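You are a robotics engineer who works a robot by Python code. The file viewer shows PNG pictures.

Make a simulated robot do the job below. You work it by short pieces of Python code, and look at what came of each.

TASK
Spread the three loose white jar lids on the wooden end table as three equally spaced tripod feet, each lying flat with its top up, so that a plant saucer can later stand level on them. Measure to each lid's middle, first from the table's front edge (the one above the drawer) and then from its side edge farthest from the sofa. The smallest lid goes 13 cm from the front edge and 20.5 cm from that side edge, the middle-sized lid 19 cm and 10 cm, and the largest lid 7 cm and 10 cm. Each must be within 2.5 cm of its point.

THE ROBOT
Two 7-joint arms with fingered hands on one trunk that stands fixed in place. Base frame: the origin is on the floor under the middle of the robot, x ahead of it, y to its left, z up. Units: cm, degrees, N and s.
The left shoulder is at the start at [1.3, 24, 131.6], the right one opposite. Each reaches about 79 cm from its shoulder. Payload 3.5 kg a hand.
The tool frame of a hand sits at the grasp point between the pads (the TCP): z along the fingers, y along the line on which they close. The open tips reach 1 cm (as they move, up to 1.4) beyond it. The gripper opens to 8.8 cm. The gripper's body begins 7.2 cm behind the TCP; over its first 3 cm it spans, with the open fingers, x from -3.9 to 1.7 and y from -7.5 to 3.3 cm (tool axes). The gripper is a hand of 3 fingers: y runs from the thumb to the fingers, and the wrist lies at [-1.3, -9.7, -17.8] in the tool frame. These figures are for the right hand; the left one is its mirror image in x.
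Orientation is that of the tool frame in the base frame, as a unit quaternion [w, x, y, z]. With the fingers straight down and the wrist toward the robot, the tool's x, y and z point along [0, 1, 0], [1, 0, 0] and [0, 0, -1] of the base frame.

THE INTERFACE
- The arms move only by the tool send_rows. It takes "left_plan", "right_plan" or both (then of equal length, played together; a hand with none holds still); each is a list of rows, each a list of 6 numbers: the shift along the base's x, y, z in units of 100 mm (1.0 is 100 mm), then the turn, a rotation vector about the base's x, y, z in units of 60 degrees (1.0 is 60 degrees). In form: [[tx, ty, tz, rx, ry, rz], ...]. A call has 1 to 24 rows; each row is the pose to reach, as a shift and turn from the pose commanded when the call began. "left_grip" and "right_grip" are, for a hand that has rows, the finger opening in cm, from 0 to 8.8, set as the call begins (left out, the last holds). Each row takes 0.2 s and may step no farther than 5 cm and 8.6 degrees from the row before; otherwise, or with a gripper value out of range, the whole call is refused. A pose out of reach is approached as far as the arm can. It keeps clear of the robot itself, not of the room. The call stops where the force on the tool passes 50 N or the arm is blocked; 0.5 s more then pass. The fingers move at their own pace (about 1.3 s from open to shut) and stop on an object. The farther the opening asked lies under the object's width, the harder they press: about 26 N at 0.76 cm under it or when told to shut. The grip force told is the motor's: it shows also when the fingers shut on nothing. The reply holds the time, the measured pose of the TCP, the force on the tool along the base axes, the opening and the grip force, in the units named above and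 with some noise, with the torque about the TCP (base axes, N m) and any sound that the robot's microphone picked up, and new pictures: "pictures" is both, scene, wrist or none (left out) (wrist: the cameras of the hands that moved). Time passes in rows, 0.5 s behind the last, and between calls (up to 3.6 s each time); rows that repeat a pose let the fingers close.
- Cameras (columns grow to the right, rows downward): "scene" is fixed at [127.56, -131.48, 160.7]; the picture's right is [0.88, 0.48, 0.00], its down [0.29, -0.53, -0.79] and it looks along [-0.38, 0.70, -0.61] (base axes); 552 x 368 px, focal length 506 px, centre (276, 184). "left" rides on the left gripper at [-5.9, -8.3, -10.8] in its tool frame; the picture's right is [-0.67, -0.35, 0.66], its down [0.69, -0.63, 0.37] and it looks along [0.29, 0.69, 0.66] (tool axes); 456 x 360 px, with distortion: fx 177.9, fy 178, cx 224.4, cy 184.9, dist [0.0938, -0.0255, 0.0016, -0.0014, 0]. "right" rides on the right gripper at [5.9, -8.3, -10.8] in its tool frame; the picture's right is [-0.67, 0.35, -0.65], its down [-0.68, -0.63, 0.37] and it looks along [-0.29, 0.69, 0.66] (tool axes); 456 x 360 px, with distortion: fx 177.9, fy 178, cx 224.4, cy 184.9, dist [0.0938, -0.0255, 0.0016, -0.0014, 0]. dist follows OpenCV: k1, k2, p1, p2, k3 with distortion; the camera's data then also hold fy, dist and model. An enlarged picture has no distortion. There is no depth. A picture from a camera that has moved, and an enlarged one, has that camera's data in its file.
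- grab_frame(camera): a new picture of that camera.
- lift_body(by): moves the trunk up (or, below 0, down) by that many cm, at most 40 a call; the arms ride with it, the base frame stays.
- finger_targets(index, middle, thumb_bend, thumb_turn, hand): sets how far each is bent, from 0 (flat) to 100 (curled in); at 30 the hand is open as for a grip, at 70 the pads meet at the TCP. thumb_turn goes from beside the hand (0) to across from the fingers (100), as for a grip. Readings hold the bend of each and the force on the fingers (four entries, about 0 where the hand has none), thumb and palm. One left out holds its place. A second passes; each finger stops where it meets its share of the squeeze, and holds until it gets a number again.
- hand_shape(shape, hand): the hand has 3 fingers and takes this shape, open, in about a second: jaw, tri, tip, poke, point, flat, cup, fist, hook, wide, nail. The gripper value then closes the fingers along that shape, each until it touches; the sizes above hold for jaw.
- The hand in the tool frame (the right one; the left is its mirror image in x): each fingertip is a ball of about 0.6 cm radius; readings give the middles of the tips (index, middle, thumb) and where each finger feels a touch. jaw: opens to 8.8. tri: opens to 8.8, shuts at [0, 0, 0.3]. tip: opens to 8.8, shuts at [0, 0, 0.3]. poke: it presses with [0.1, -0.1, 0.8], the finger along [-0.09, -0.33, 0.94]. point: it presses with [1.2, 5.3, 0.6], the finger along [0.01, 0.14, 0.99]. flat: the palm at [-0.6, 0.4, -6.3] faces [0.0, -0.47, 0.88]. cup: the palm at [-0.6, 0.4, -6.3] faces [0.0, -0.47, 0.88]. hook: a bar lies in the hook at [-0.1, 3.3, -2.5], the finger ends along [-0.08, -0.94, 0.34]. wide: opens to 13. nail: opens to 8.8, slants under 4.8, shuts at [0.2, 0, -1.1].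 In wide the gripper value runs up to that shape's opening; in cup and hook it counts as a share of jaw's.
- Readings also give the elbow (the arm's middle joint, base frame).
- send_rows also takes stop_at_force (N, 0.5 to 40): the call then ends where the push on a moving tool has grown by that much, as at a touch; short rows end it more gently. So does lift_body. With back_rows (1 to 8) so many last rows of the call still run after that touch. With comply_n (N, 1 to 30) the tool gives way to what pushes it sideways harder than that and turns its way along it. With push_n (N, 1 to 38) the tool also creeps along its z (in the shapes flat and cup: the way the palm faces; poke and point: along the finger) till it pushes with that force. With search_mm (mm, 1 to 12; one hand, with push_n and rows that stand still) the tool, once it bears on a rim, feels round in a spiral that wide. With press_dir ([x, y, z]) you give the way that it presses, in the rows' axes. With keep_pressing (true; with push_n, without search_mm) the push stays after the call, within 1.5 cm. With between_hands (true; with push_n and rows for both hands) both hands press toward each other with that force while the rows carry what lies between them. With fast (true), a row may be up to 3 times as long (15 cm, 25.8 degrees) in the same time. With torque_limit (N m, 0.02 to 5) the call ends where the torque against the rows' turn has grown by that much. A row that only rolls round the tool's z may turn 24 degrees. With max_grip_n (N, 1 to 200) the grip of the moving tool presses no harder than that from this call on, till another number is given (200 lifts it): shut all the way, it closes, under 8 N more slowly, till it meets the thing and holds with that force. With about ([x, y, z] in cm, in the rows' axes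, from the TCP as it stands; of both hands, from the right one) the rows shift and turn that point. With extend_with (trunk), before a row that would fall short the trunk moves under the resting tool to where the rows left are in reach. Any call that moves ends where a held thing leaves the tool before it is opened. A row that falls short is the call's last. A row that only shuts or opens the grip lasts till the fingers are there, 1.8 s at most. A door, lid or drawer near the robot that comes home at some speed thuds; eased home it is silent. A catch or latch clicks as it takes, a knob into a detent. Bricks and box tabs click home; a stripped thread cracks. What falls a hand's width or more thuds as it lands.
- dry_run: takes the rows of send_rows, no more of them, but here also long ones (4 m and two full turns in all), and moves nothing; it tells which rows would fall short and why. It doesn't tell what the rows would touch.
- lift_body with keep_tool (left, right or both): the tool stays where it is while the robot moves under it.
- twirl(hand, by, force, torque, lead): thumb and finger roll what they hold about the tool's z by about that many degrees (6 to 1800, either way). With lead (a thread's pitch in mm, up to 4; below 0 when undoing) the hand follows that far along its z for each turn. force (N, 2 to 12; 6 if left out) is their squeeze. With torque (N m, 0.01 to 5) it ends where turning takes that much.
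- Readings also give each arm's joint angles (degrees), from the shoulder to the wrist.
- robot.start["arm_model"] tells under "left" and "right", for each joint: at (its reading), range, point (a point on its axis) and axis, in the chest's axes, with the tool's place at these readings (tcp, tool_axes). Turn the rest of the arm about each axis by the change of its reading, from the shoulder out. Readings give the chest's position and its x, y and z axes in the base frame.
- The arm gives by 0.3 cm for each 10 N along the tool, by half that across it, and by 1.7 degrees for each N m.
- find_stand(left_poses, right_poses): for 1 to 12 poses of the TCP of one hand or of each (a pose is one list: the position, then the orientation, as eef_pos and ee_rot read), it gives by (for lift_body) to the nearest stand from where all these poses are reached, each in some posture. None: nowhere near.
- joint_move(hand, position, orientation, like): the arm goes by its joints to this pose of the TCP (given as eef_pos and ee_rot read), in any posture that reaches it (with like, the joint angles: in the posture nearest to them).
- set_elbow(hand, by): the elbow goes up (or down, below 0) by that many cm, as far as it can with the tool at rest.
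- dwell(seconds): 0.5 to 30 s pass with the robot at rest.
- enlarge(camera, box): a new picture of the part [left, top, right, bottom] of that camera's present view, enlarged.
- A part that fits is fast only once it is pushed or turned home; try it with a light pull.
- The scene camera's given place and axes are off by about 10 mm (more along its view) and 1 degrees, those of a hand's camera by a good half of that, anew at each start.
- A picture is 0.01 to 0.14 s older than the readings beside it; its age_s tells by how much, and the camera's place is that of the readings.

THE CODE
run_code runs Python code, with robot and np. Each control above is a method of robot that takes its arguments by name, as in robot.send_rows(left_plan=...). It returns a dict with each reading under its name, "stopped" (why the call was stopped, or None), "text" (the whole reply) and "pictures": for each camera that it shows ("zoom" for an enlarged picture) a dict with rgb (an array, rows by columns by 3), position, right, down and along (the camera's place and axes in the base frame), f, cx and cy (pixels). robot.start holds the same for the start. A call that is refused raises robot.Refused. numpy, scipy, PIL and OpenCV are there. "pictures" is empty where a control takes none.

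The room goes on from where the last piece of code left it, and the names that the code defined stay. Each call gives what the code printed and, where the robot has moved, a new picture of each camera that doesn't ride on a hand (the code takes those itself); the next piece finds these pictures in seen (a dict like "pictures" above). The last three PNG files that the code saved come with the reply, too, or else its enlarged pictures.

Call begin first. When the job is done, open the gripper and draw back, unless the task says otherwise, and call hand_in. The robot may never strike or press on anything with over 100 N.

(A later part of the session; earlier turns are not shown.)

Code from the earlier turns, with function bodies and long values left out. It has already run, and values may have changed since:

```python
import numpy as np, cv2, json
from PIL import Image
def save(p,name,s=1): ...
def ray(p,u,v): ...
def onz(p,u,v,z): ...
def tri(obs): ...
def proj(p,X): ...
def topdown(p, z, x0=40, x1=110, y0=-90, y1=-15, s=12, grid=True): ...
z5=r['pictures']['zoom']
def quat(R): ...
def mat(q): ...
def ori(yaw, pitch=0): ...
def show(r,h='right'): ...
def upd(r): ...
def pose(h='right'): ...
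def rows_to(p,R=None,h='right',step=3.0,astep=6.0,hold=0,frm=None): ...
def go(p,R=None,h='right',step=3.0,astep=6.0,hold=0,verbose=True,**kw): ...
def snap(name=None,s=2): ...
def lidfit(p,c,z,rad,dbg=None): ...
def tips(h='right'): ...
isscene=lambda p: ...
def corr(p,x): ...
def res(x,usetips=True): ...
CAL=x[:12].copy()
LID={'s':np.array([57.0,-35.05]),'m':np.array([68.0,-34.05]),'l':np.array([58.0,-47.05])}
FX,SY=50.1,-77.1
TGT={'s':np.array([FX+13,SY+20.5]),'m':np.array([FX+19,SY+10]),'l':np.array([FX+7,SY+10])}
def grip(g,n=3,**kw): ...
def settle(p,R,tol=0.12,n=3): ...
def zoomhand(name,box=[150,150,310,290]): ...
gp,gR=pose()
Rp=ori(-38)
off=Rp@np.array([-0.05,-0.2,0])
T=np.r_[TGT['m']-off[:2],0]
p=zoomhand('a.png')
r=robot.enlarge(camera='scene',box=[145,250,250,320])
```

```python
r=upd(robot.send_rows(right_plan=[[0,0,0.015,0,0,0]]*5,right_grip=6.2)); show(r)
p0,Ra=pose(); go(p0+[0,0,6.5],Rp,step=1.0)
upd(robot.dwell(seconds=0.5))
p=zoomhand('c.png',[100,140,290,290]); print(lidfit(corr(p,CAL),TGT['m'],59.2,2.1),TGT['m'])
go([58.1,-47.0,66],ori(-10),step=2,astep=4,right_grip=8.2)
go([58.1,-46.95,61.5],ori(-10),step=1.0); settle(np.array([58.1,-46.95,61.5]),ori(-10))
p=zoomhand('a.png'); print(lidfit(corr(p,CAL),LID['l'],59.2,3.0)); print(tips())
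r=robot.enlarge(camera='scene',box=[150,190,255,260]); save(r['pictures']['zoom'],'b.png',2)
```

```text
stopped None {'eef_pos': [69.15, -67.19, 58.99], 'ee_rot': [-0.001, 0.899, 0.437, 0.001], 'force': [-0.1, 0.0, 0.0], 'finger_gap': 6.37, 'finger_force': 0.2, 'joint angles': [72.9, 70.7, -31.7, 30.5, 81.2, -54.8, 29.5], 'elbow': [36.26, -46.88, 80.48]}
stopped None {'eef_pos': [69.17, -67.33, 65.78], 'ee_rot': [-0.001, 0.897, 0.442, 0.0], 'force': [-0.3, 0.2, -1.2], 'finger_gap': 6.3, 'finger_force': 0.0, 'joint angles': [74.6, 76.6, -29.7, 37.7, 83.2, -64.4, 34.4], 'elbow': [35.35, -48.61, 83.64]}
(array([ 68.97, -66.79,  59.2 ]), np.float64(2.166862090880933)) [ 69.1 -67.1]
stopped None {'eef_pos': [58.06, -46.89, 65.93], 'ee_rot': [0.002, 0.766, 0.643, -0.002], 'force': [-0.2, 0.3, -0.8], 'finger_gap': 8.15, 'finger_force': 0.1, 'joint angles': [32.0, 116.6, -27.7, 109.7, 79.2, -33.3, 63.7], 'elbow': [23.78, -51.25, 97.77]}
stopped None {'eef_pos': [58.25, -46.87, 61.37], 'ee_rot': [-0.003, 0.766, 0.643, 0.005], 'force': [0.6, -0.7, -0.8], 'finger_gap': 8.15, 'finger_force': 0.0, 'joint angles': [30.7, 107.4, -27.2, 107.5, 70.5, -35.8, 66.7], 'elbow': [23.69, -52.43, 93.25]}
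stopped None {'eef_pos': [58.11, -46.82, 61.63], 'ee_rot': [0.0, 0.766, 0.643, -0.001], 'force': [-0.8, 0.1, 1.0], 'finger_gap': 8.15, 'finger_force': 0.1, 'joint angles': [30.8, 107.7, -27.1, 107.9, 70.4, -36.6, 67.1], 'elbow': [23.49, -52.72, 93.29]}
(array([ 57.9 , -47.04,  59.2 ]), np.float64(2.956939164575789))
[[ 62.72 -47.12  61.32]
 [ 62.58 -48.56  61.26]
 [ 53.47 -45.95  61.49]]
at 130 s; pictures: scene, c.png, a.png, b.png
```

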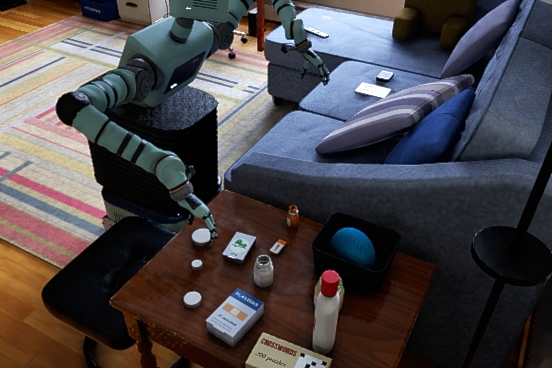

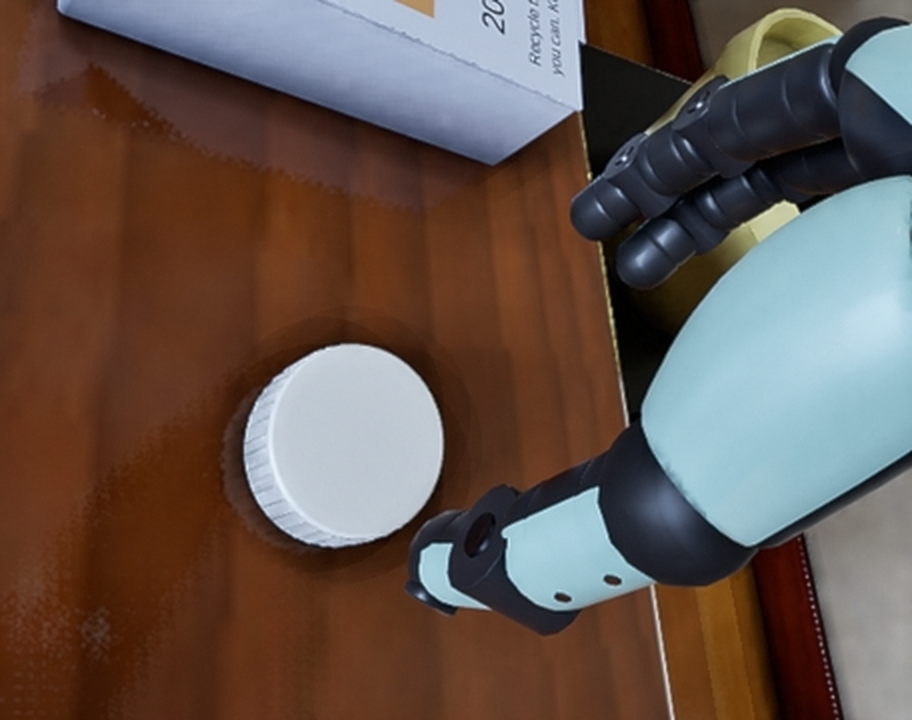

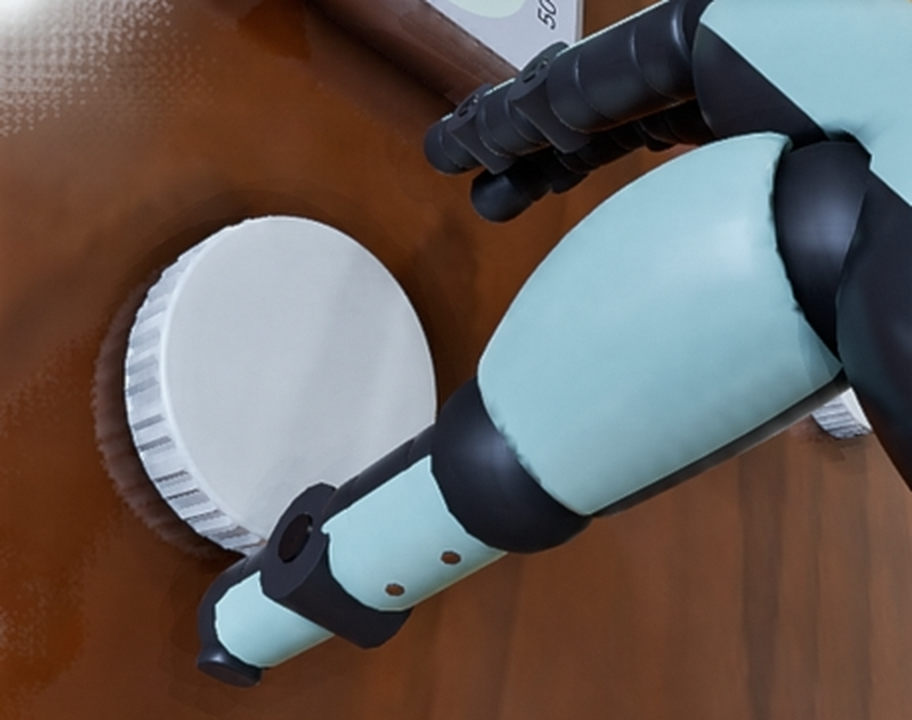

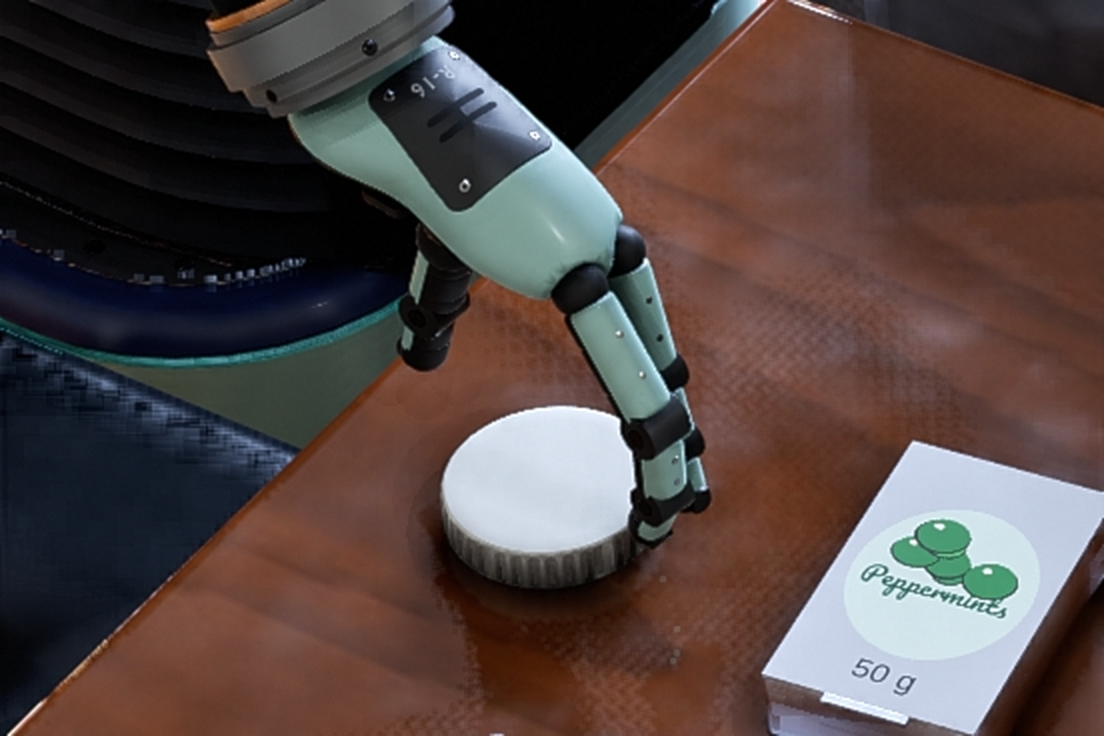

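```python
r=go([57.95,-46.95,59.08],ori(-10),step=0.4,stop_at_force=3,hold=1)
print(tips())
r=grip(0,n=6,max_grip_n=9); show(r); print(r['right_finger forces'],r['right_fingertips']); print(tips())
gp,gR=pose()
p=zoomhand('c.png')
r=go(gp+[0,0,2.0],ori(-10),step=0.5); print(r['right_finger forces'],r['right_fingertips'])
p=zoomhand('a.png')
r=robot.enlarge(camera='scene',box=[150,190,255,260]); save(r['pictures']['zoom'],'b.png',2)
```

```text
stopped None {'eef_pos': [58.12, -47.09, 59.0], 'ee_rot': [0.0, 0.769, 0.64, 0.002], 'force': [-0.4, -0.2, 0.4], 'finger_gap': 8.15, 'finger_force': 0.1, 'joint angles': [30.1, 102.9, -27.3, 106.4, 65.0, -37.3, 69.1], 'elbow': [23.54, -52.88, 90.63]}
[[ 62.73 -47.43  58.71]
 [ 62.57 -48.87  58.64]
 [ 53.49 -46.18  58.84]]
stopped None {'eef_pos': [58.11, -47.07, 59.0], 'ee_rot': [0.0, 0.769, 0.64, 0.002], 'force': [1.1, 0.7, -0.2], 'finger_gap': 5.19, 'finger_force': 8.9, 'joint angles': [30.1, 102.9, -27.3, 106.5, 65.0, -37.3, 69.1], 'elbow': [23.54, -52.88, 90.63]}
[5.2, 2.6, 0.0, 0.0, 8.1, 0.1] [[0.44, 3.16, 0.23], [-0.99, 3.19, 0.29], [-0.01, -3.48, 0.23]]
[[ 61.3  -47.21  58.78]
 [ 61.07 -48.62  58.72]
 [ 54.69 -46.45  58.76]]
stopped None {'eef_pos': [57.92, -47.21, 61.1], 'ee_rot': [0.002, 0.765, 0.644, -0.004], 'force': [0.1, 0.0, -0.5], 'finger_gap': 5.2, 'finger_force': 8.6, 'joint angles': [30.3, 107.0, -27.0, 107.6, 69.1, -36.6, 67.4], 'elbow': [23.42, -52.81, 92.66]}
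[4.5, 3.1, 0.1, 0.0, 8.1, 0.0] [[0.48, 3.2, 0.36], [-0.99, 3.19, 0.29], [0.05, -3.43, 0.18]]
at 136 s; pictures: scene, c.png, a.png, b.png
```

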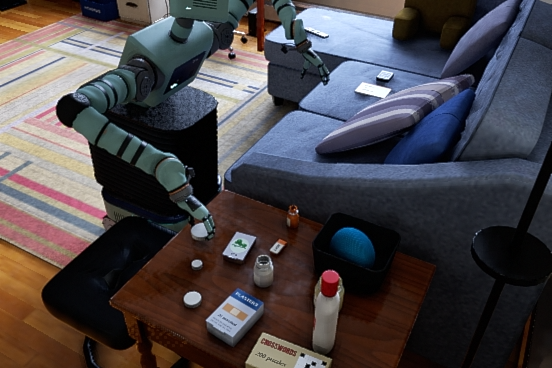

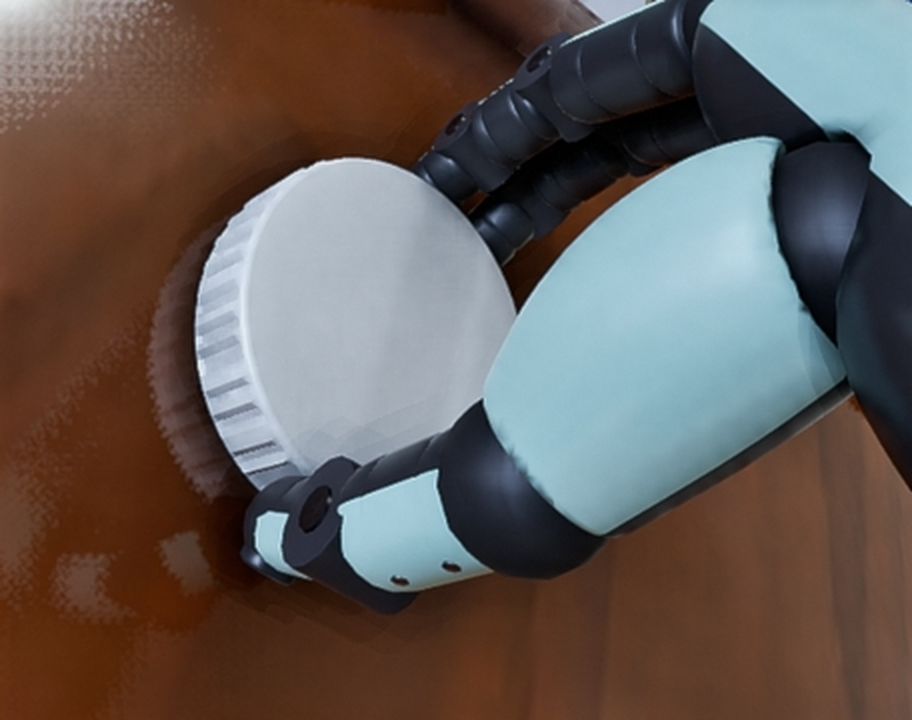

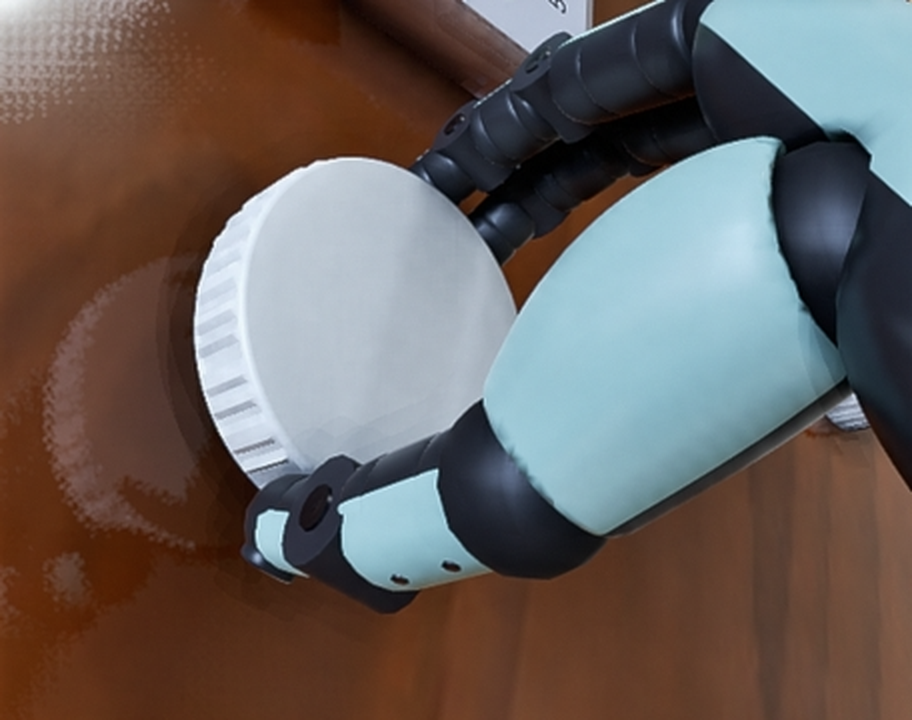

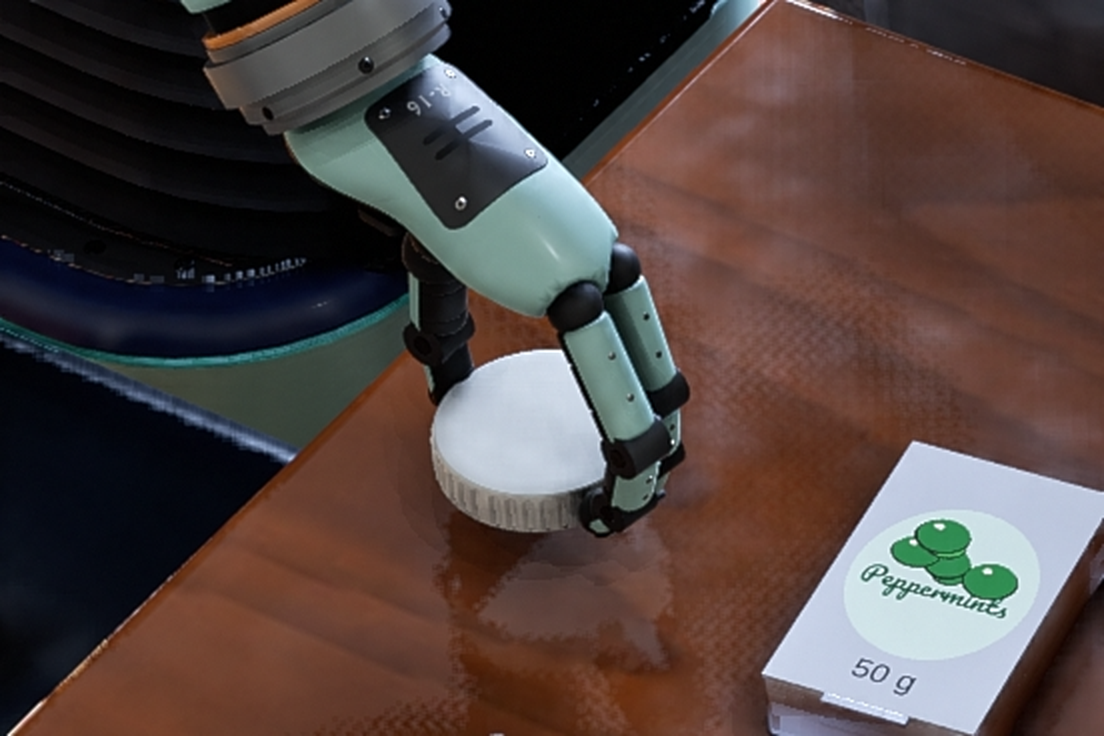

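```python
Rp=ori(-35); off=Rp@np.array([-0.05,-0.1,0])
T=np.r_[TGT['l']-off[:2],0]
go([57.5,-47.5,63.5],ori(-10),step=1.0)
r=go(T+[0,0,63.5],Rp,step=1.3,astep=3)
r=go(T+[0,0,60.3],Rp,step=0.7)
print(r['right_finger forces'])
r=go(T+[0,0,58.7],Rp,step=0.15,stop_at_force=2)
r=upd(robot.dwell(seconds=0.5)); show(r); print(r['right_finger forces'],tips())
p=zoomhand('a.png')
r=robot.enlarge(camera='scene',box=[110,245,215,315]); save(r['pictures']['zoom'],'b.png',2)
```

```text
stopped None {'eef_pos': [57.71, -47.24, 63.33], 'ee_rot': [0.0, 0.765, 0.644, 0.002], 'force': [0.2, -0.1, -0.6], 'finger_gap': 5.32, 'finger_force': 9.3, 'joint angles': [29.3, 113.9, -28.0, 109.2, 72.1, -31.2, 67.1], 'elbow': [23.62, -51.8, 96.33]}
stopped None {'eef_pos': [57.17, -67.31, 63.47], 'ee_rot': [0.0, 0.888, 0.461, 0.001], 'force': [-0.1, 0.1, 0.2], 'finger_gap': 5.38, 'finger_force': 8.9, 'joint angles': [29.5, 106.7, -30.8, 74.9, 100.6, -34.4, 44.4], 'elbow': [23.99, -52.94, 92.52]}
stopped None {'eef_pos': [57.0, -67.2, 60.41], 'ee_rot': [0.001, 0.888, 0.461, 0.002], 'force': [-0.6, -0.2, 0.1], 'finger_gap': 5.27, 'finger_force': 8.3, 'joint angles': [30.3, 102.1, -31.2, 73.9, 93.8, -33.6, 47.2], 'elbow': [23.9, -53.24, 90.13]}
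[5.3, 3.1, 0.0, 0.0, 8.4, 0.1]
stopped stopped in row 12 (right hand): the force on the tool changed by as much as was asked; the commanded pose now lies on the row's line, as far along as the tool got {'eef_pos': [57.2, -67.16, 58.93], 'ee_rot': [0.0, 0.887, 0.461, -0.002], 'force': [0.7, 0.0, -1.2], 'finger_gap': 5.32, 'finger_force': 8.9, 'joint angles': [32.5, 100.5, -32.9, 73.2, 91.9, -33.9, 47.9], 'elbow': [24.2, -53.09, 88.75]}
stopped None {'eef_pos': [57.21, -67.16, 58.94], 'ee_rot': [0.0, 0.887, 0.461, -0.002], 'force': [-0.5, -0.2, -0.6], 'finger_gap': 5.31, 'finger_force': 8.6, 'joint angles': [32.5, 100.5, -32.9, 73.2, 91.9, -34.0, 47.9], 'elbow': [24.2, -53.09, 88.75]}
[5.3, 3.1, 0.0, 0.0, 7.9, 0.0] [[ 60.17 -68.57  58.51]
 [ 59.24 -69.63  58.67]
 [ 54.41 -65.25  58.64]]
at 146 s; pictures: scene, a.png, b.png
```

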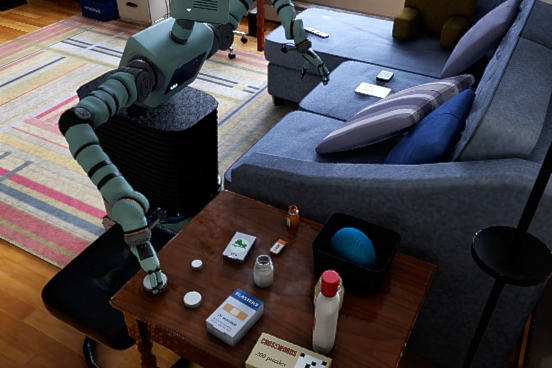

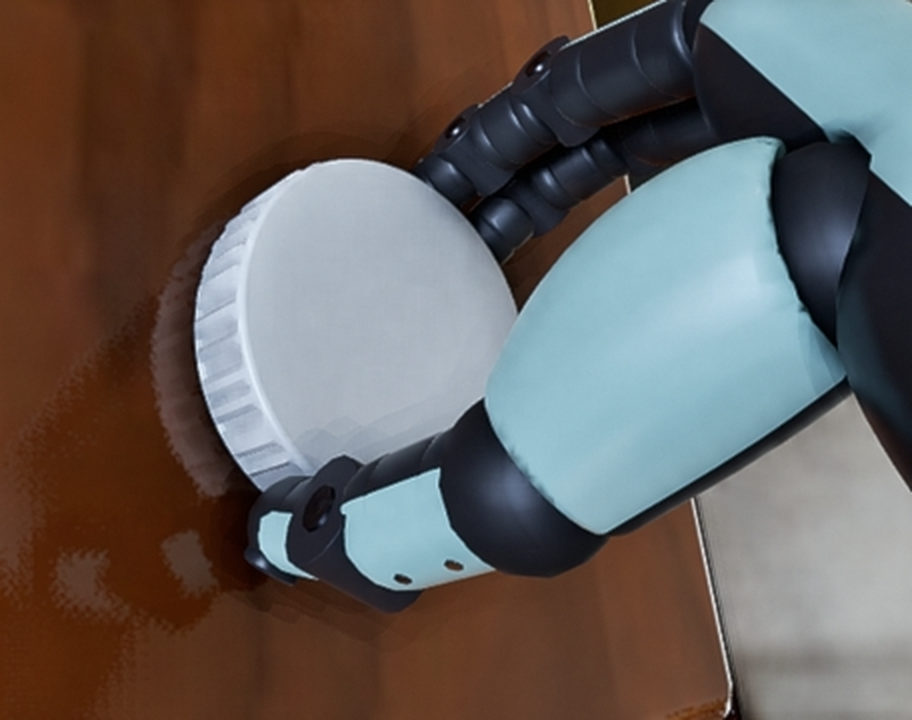

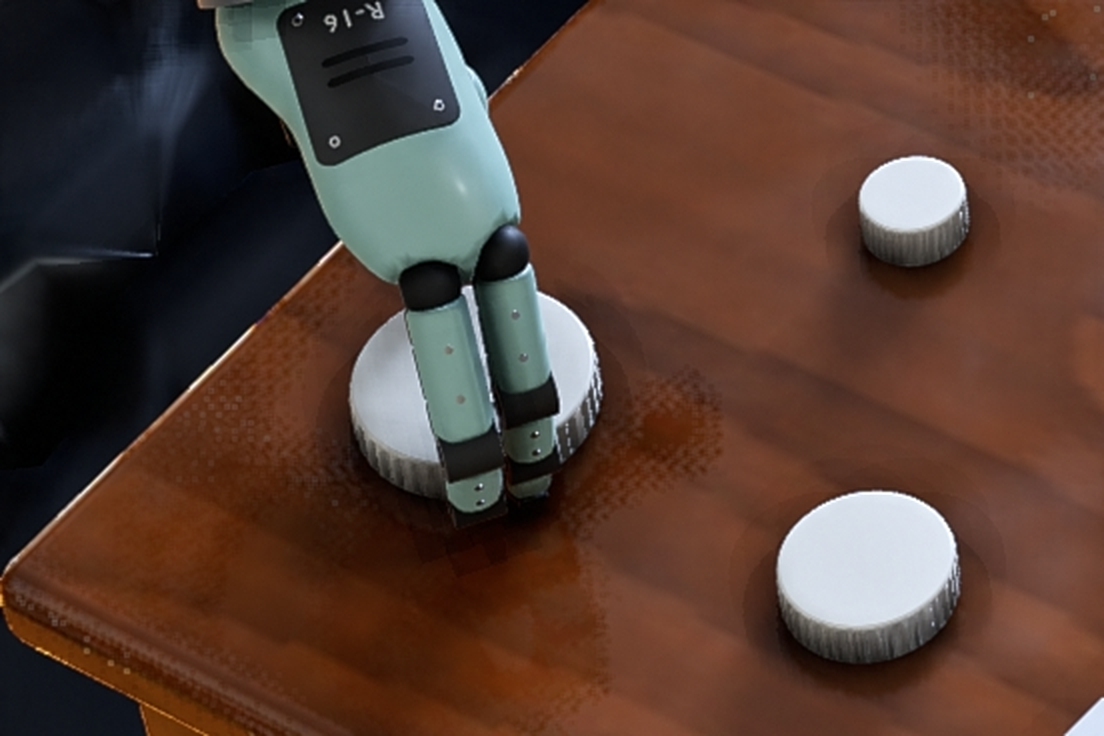

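```python
r=upd(robot.send_rows(right_plan=[[0,0,0.015,0,0,0]]*5,right_grip=8.2)); show(r)
p0,Ra=pose(); go(p0+[0,0,7],Rp,step=1.0)
go([56,-69,76],ori(-10),step=2,astep=4,right_grip=8.8); upd(robot.dwell(seconds=0.5))
ph2=snap()
go([46,-52,80],ori(-15),step=2,astep=4); upd(robot.dwell(seconds=0.5))
r=robot.enlarge(camera='scene',box=[100,168,400,368]); zs=r['pictures']['zoom']; save(zs,'b.png',2)
for k,rad in (('s',1.4),('m',2.1),('l',3.0)):
    for nm,p in (('hand',ph2),('scene',zs)):
        X,rr=lidfit(corr(p,CAL),TGT[k],59.2,rad); print(k,nm,X,'d',round(2*rr,1),'front',round(X[0]-FX,1),'side',round(X[1]-SY,1))
ims=[]
for p in (ph2,zs):
    im=topdown(corr(p,CAL),58.0,44,80,-83,-49,16)
    for k in TGT:
        cv2.circle(im,(int((-49-TGT[k][1])*16),int((80-TGT[k][0])*16)),40,(255,0,0),1)
    cv2.line(im,(0,int((80-FX)*16)),(int((-49-SY)*16),int((80-FX)*16)),(0,255,0),1);cv2.line(im,(int((-49-SY)*16),0),(int((-49-SY)*16),int((80-FX)*16)),(0,255,0),1)
    ims.append(im)
Image.fromarray(np.hstack(ims)).save('t1.png')
a=cv2.addWeighted(z5['rgb'],.5,zs['rgb'],.5,0); Image.fromarray(a).resize((1104,736),Image.LANCZOS).save('t2.png')
```

```text
stopped None {'eef_pos': [57.29, -66.92, 59.04], 'ee_rot': [0.0, 0.887, 0.461, -0.002], 'force': [-0.1, 0.2, -0.3], 'finger_gap': 7.99, 'finger_force': 0.0, 'joint angles': [32.6, 100.6, -32.9, 73.2, 92.1, -34.2, 47.9], 'elbow': [24.21, -53.27, 89.21]}
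stopped None {'eef_pos': [57.33, -66.96, 66.05], 'ee_rot': [-0.002, 0.886, 0.463, 0.002], 'force': [0.7, -0.1, 0.5], 'finger_gap': 7.99, 'finger_force': 0.1, 'joint angles': [29.8, 112.0, -32.3, 76.4, 108.1, -34.1, 40.9], 'elbow': [23.65, -51.96, 94.82]}
stopped None {'eef_pos': [55.98, -69.06, 76.07], 'ee_rot': [0.002, 0.768, 0.641, 0.0], 'force': [-0.4, -0.8, -0.1], 'finger_gap': 8.22, 'finger_force': 0.1, 'joint angles': [45.7, 117.4, -44.2, 62.0, 158.4, -52.0, -17.3], 'elbow': [23.23, -51.43, 97.81]}
stopped None {'eef_pos': [45.6, -51.89, 80.13], 'ee_rot': [-0.001, 0.791, 0.612, -0.001], 'force': [-0.9, 0.4, 0.7], 'finger_gap': 8.22, 'finger_force': 0.1, 'joint angles': [92.6, 147.1, -73.4, 121.8, 118.5, -48.3, 31.6], 'elbow': [7.51, -46.97, 102.49]}
s hand [ 62.96 -56.8   59.2 ] d 2.6 front 12.9 side 20.3
s scene [ 62.94 -56.83  59.2 ] d 2.6 front 12.8 side 20.3
m hand [ 69.01 -66.92  59.2 ] d 4.1 front 18.9 side 10.2
m scene [ 69.04 -67.15  59.2 ] d 4.2 front 18.9 side 10.0
l hand [ 57.18 -66.98  59.2 ] d 5.8 front 7.1 side 10.1
l scene [ 57.04 -67.15  59.2 ] d 5.9 front 6.9 side 10.0
at 155 s; pictures: scene, b.png, t1.png, t2.png
```

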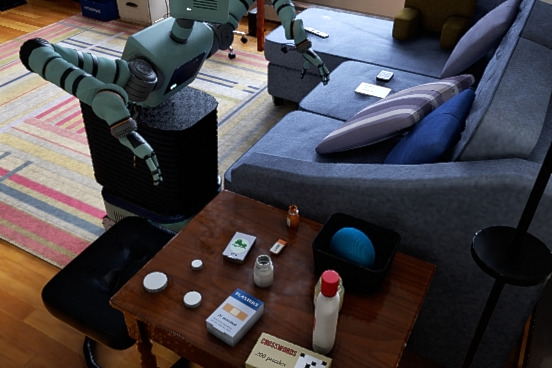

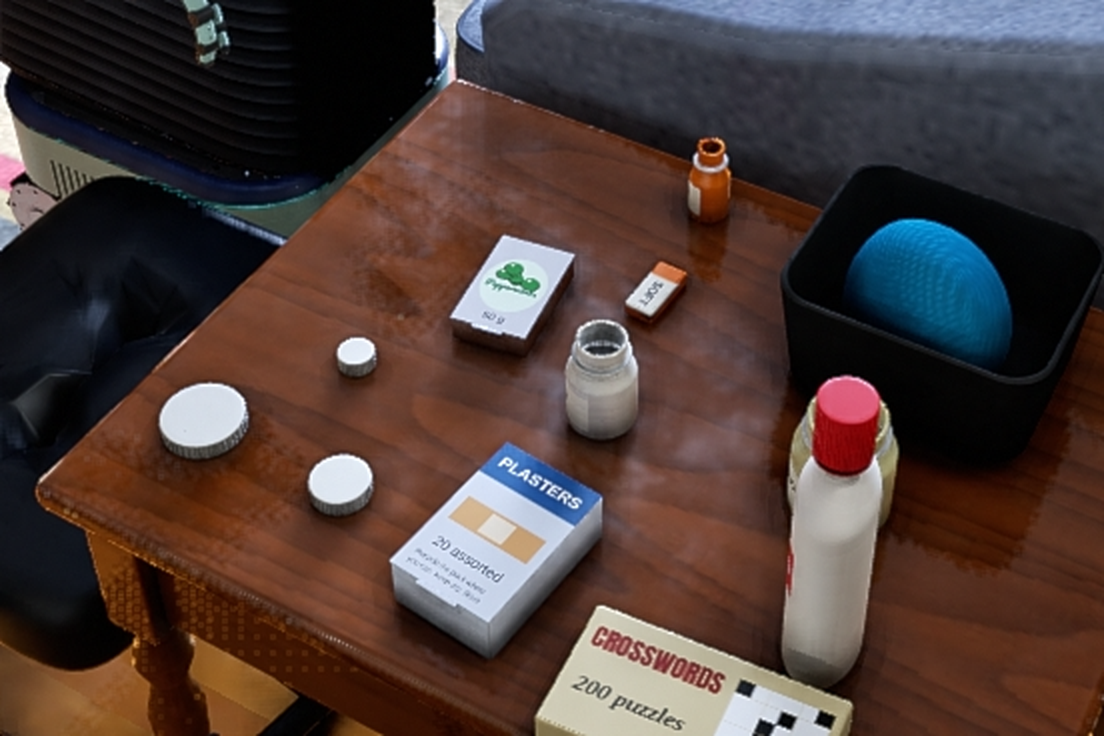

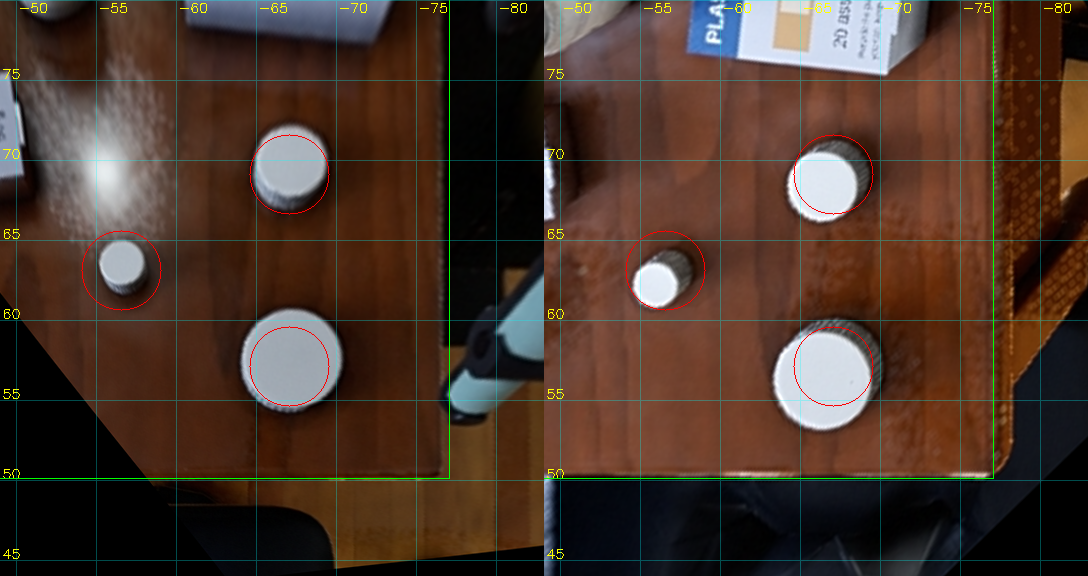

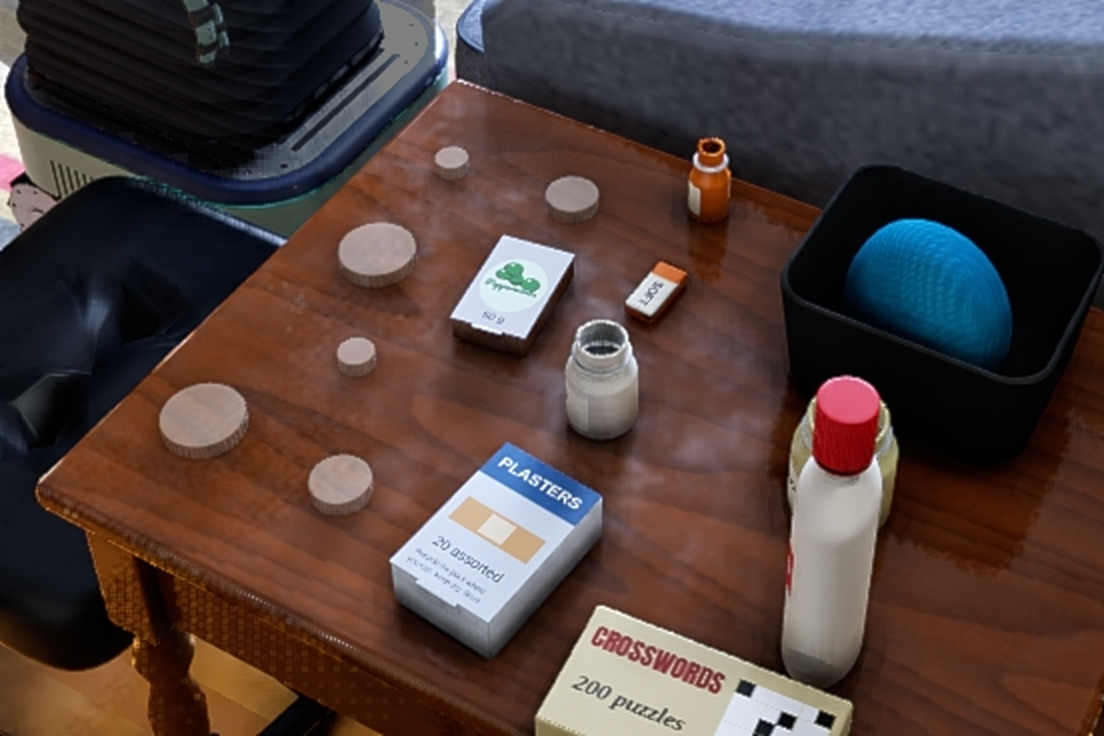

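Request:
hand_in()

```text
Handed in.
```

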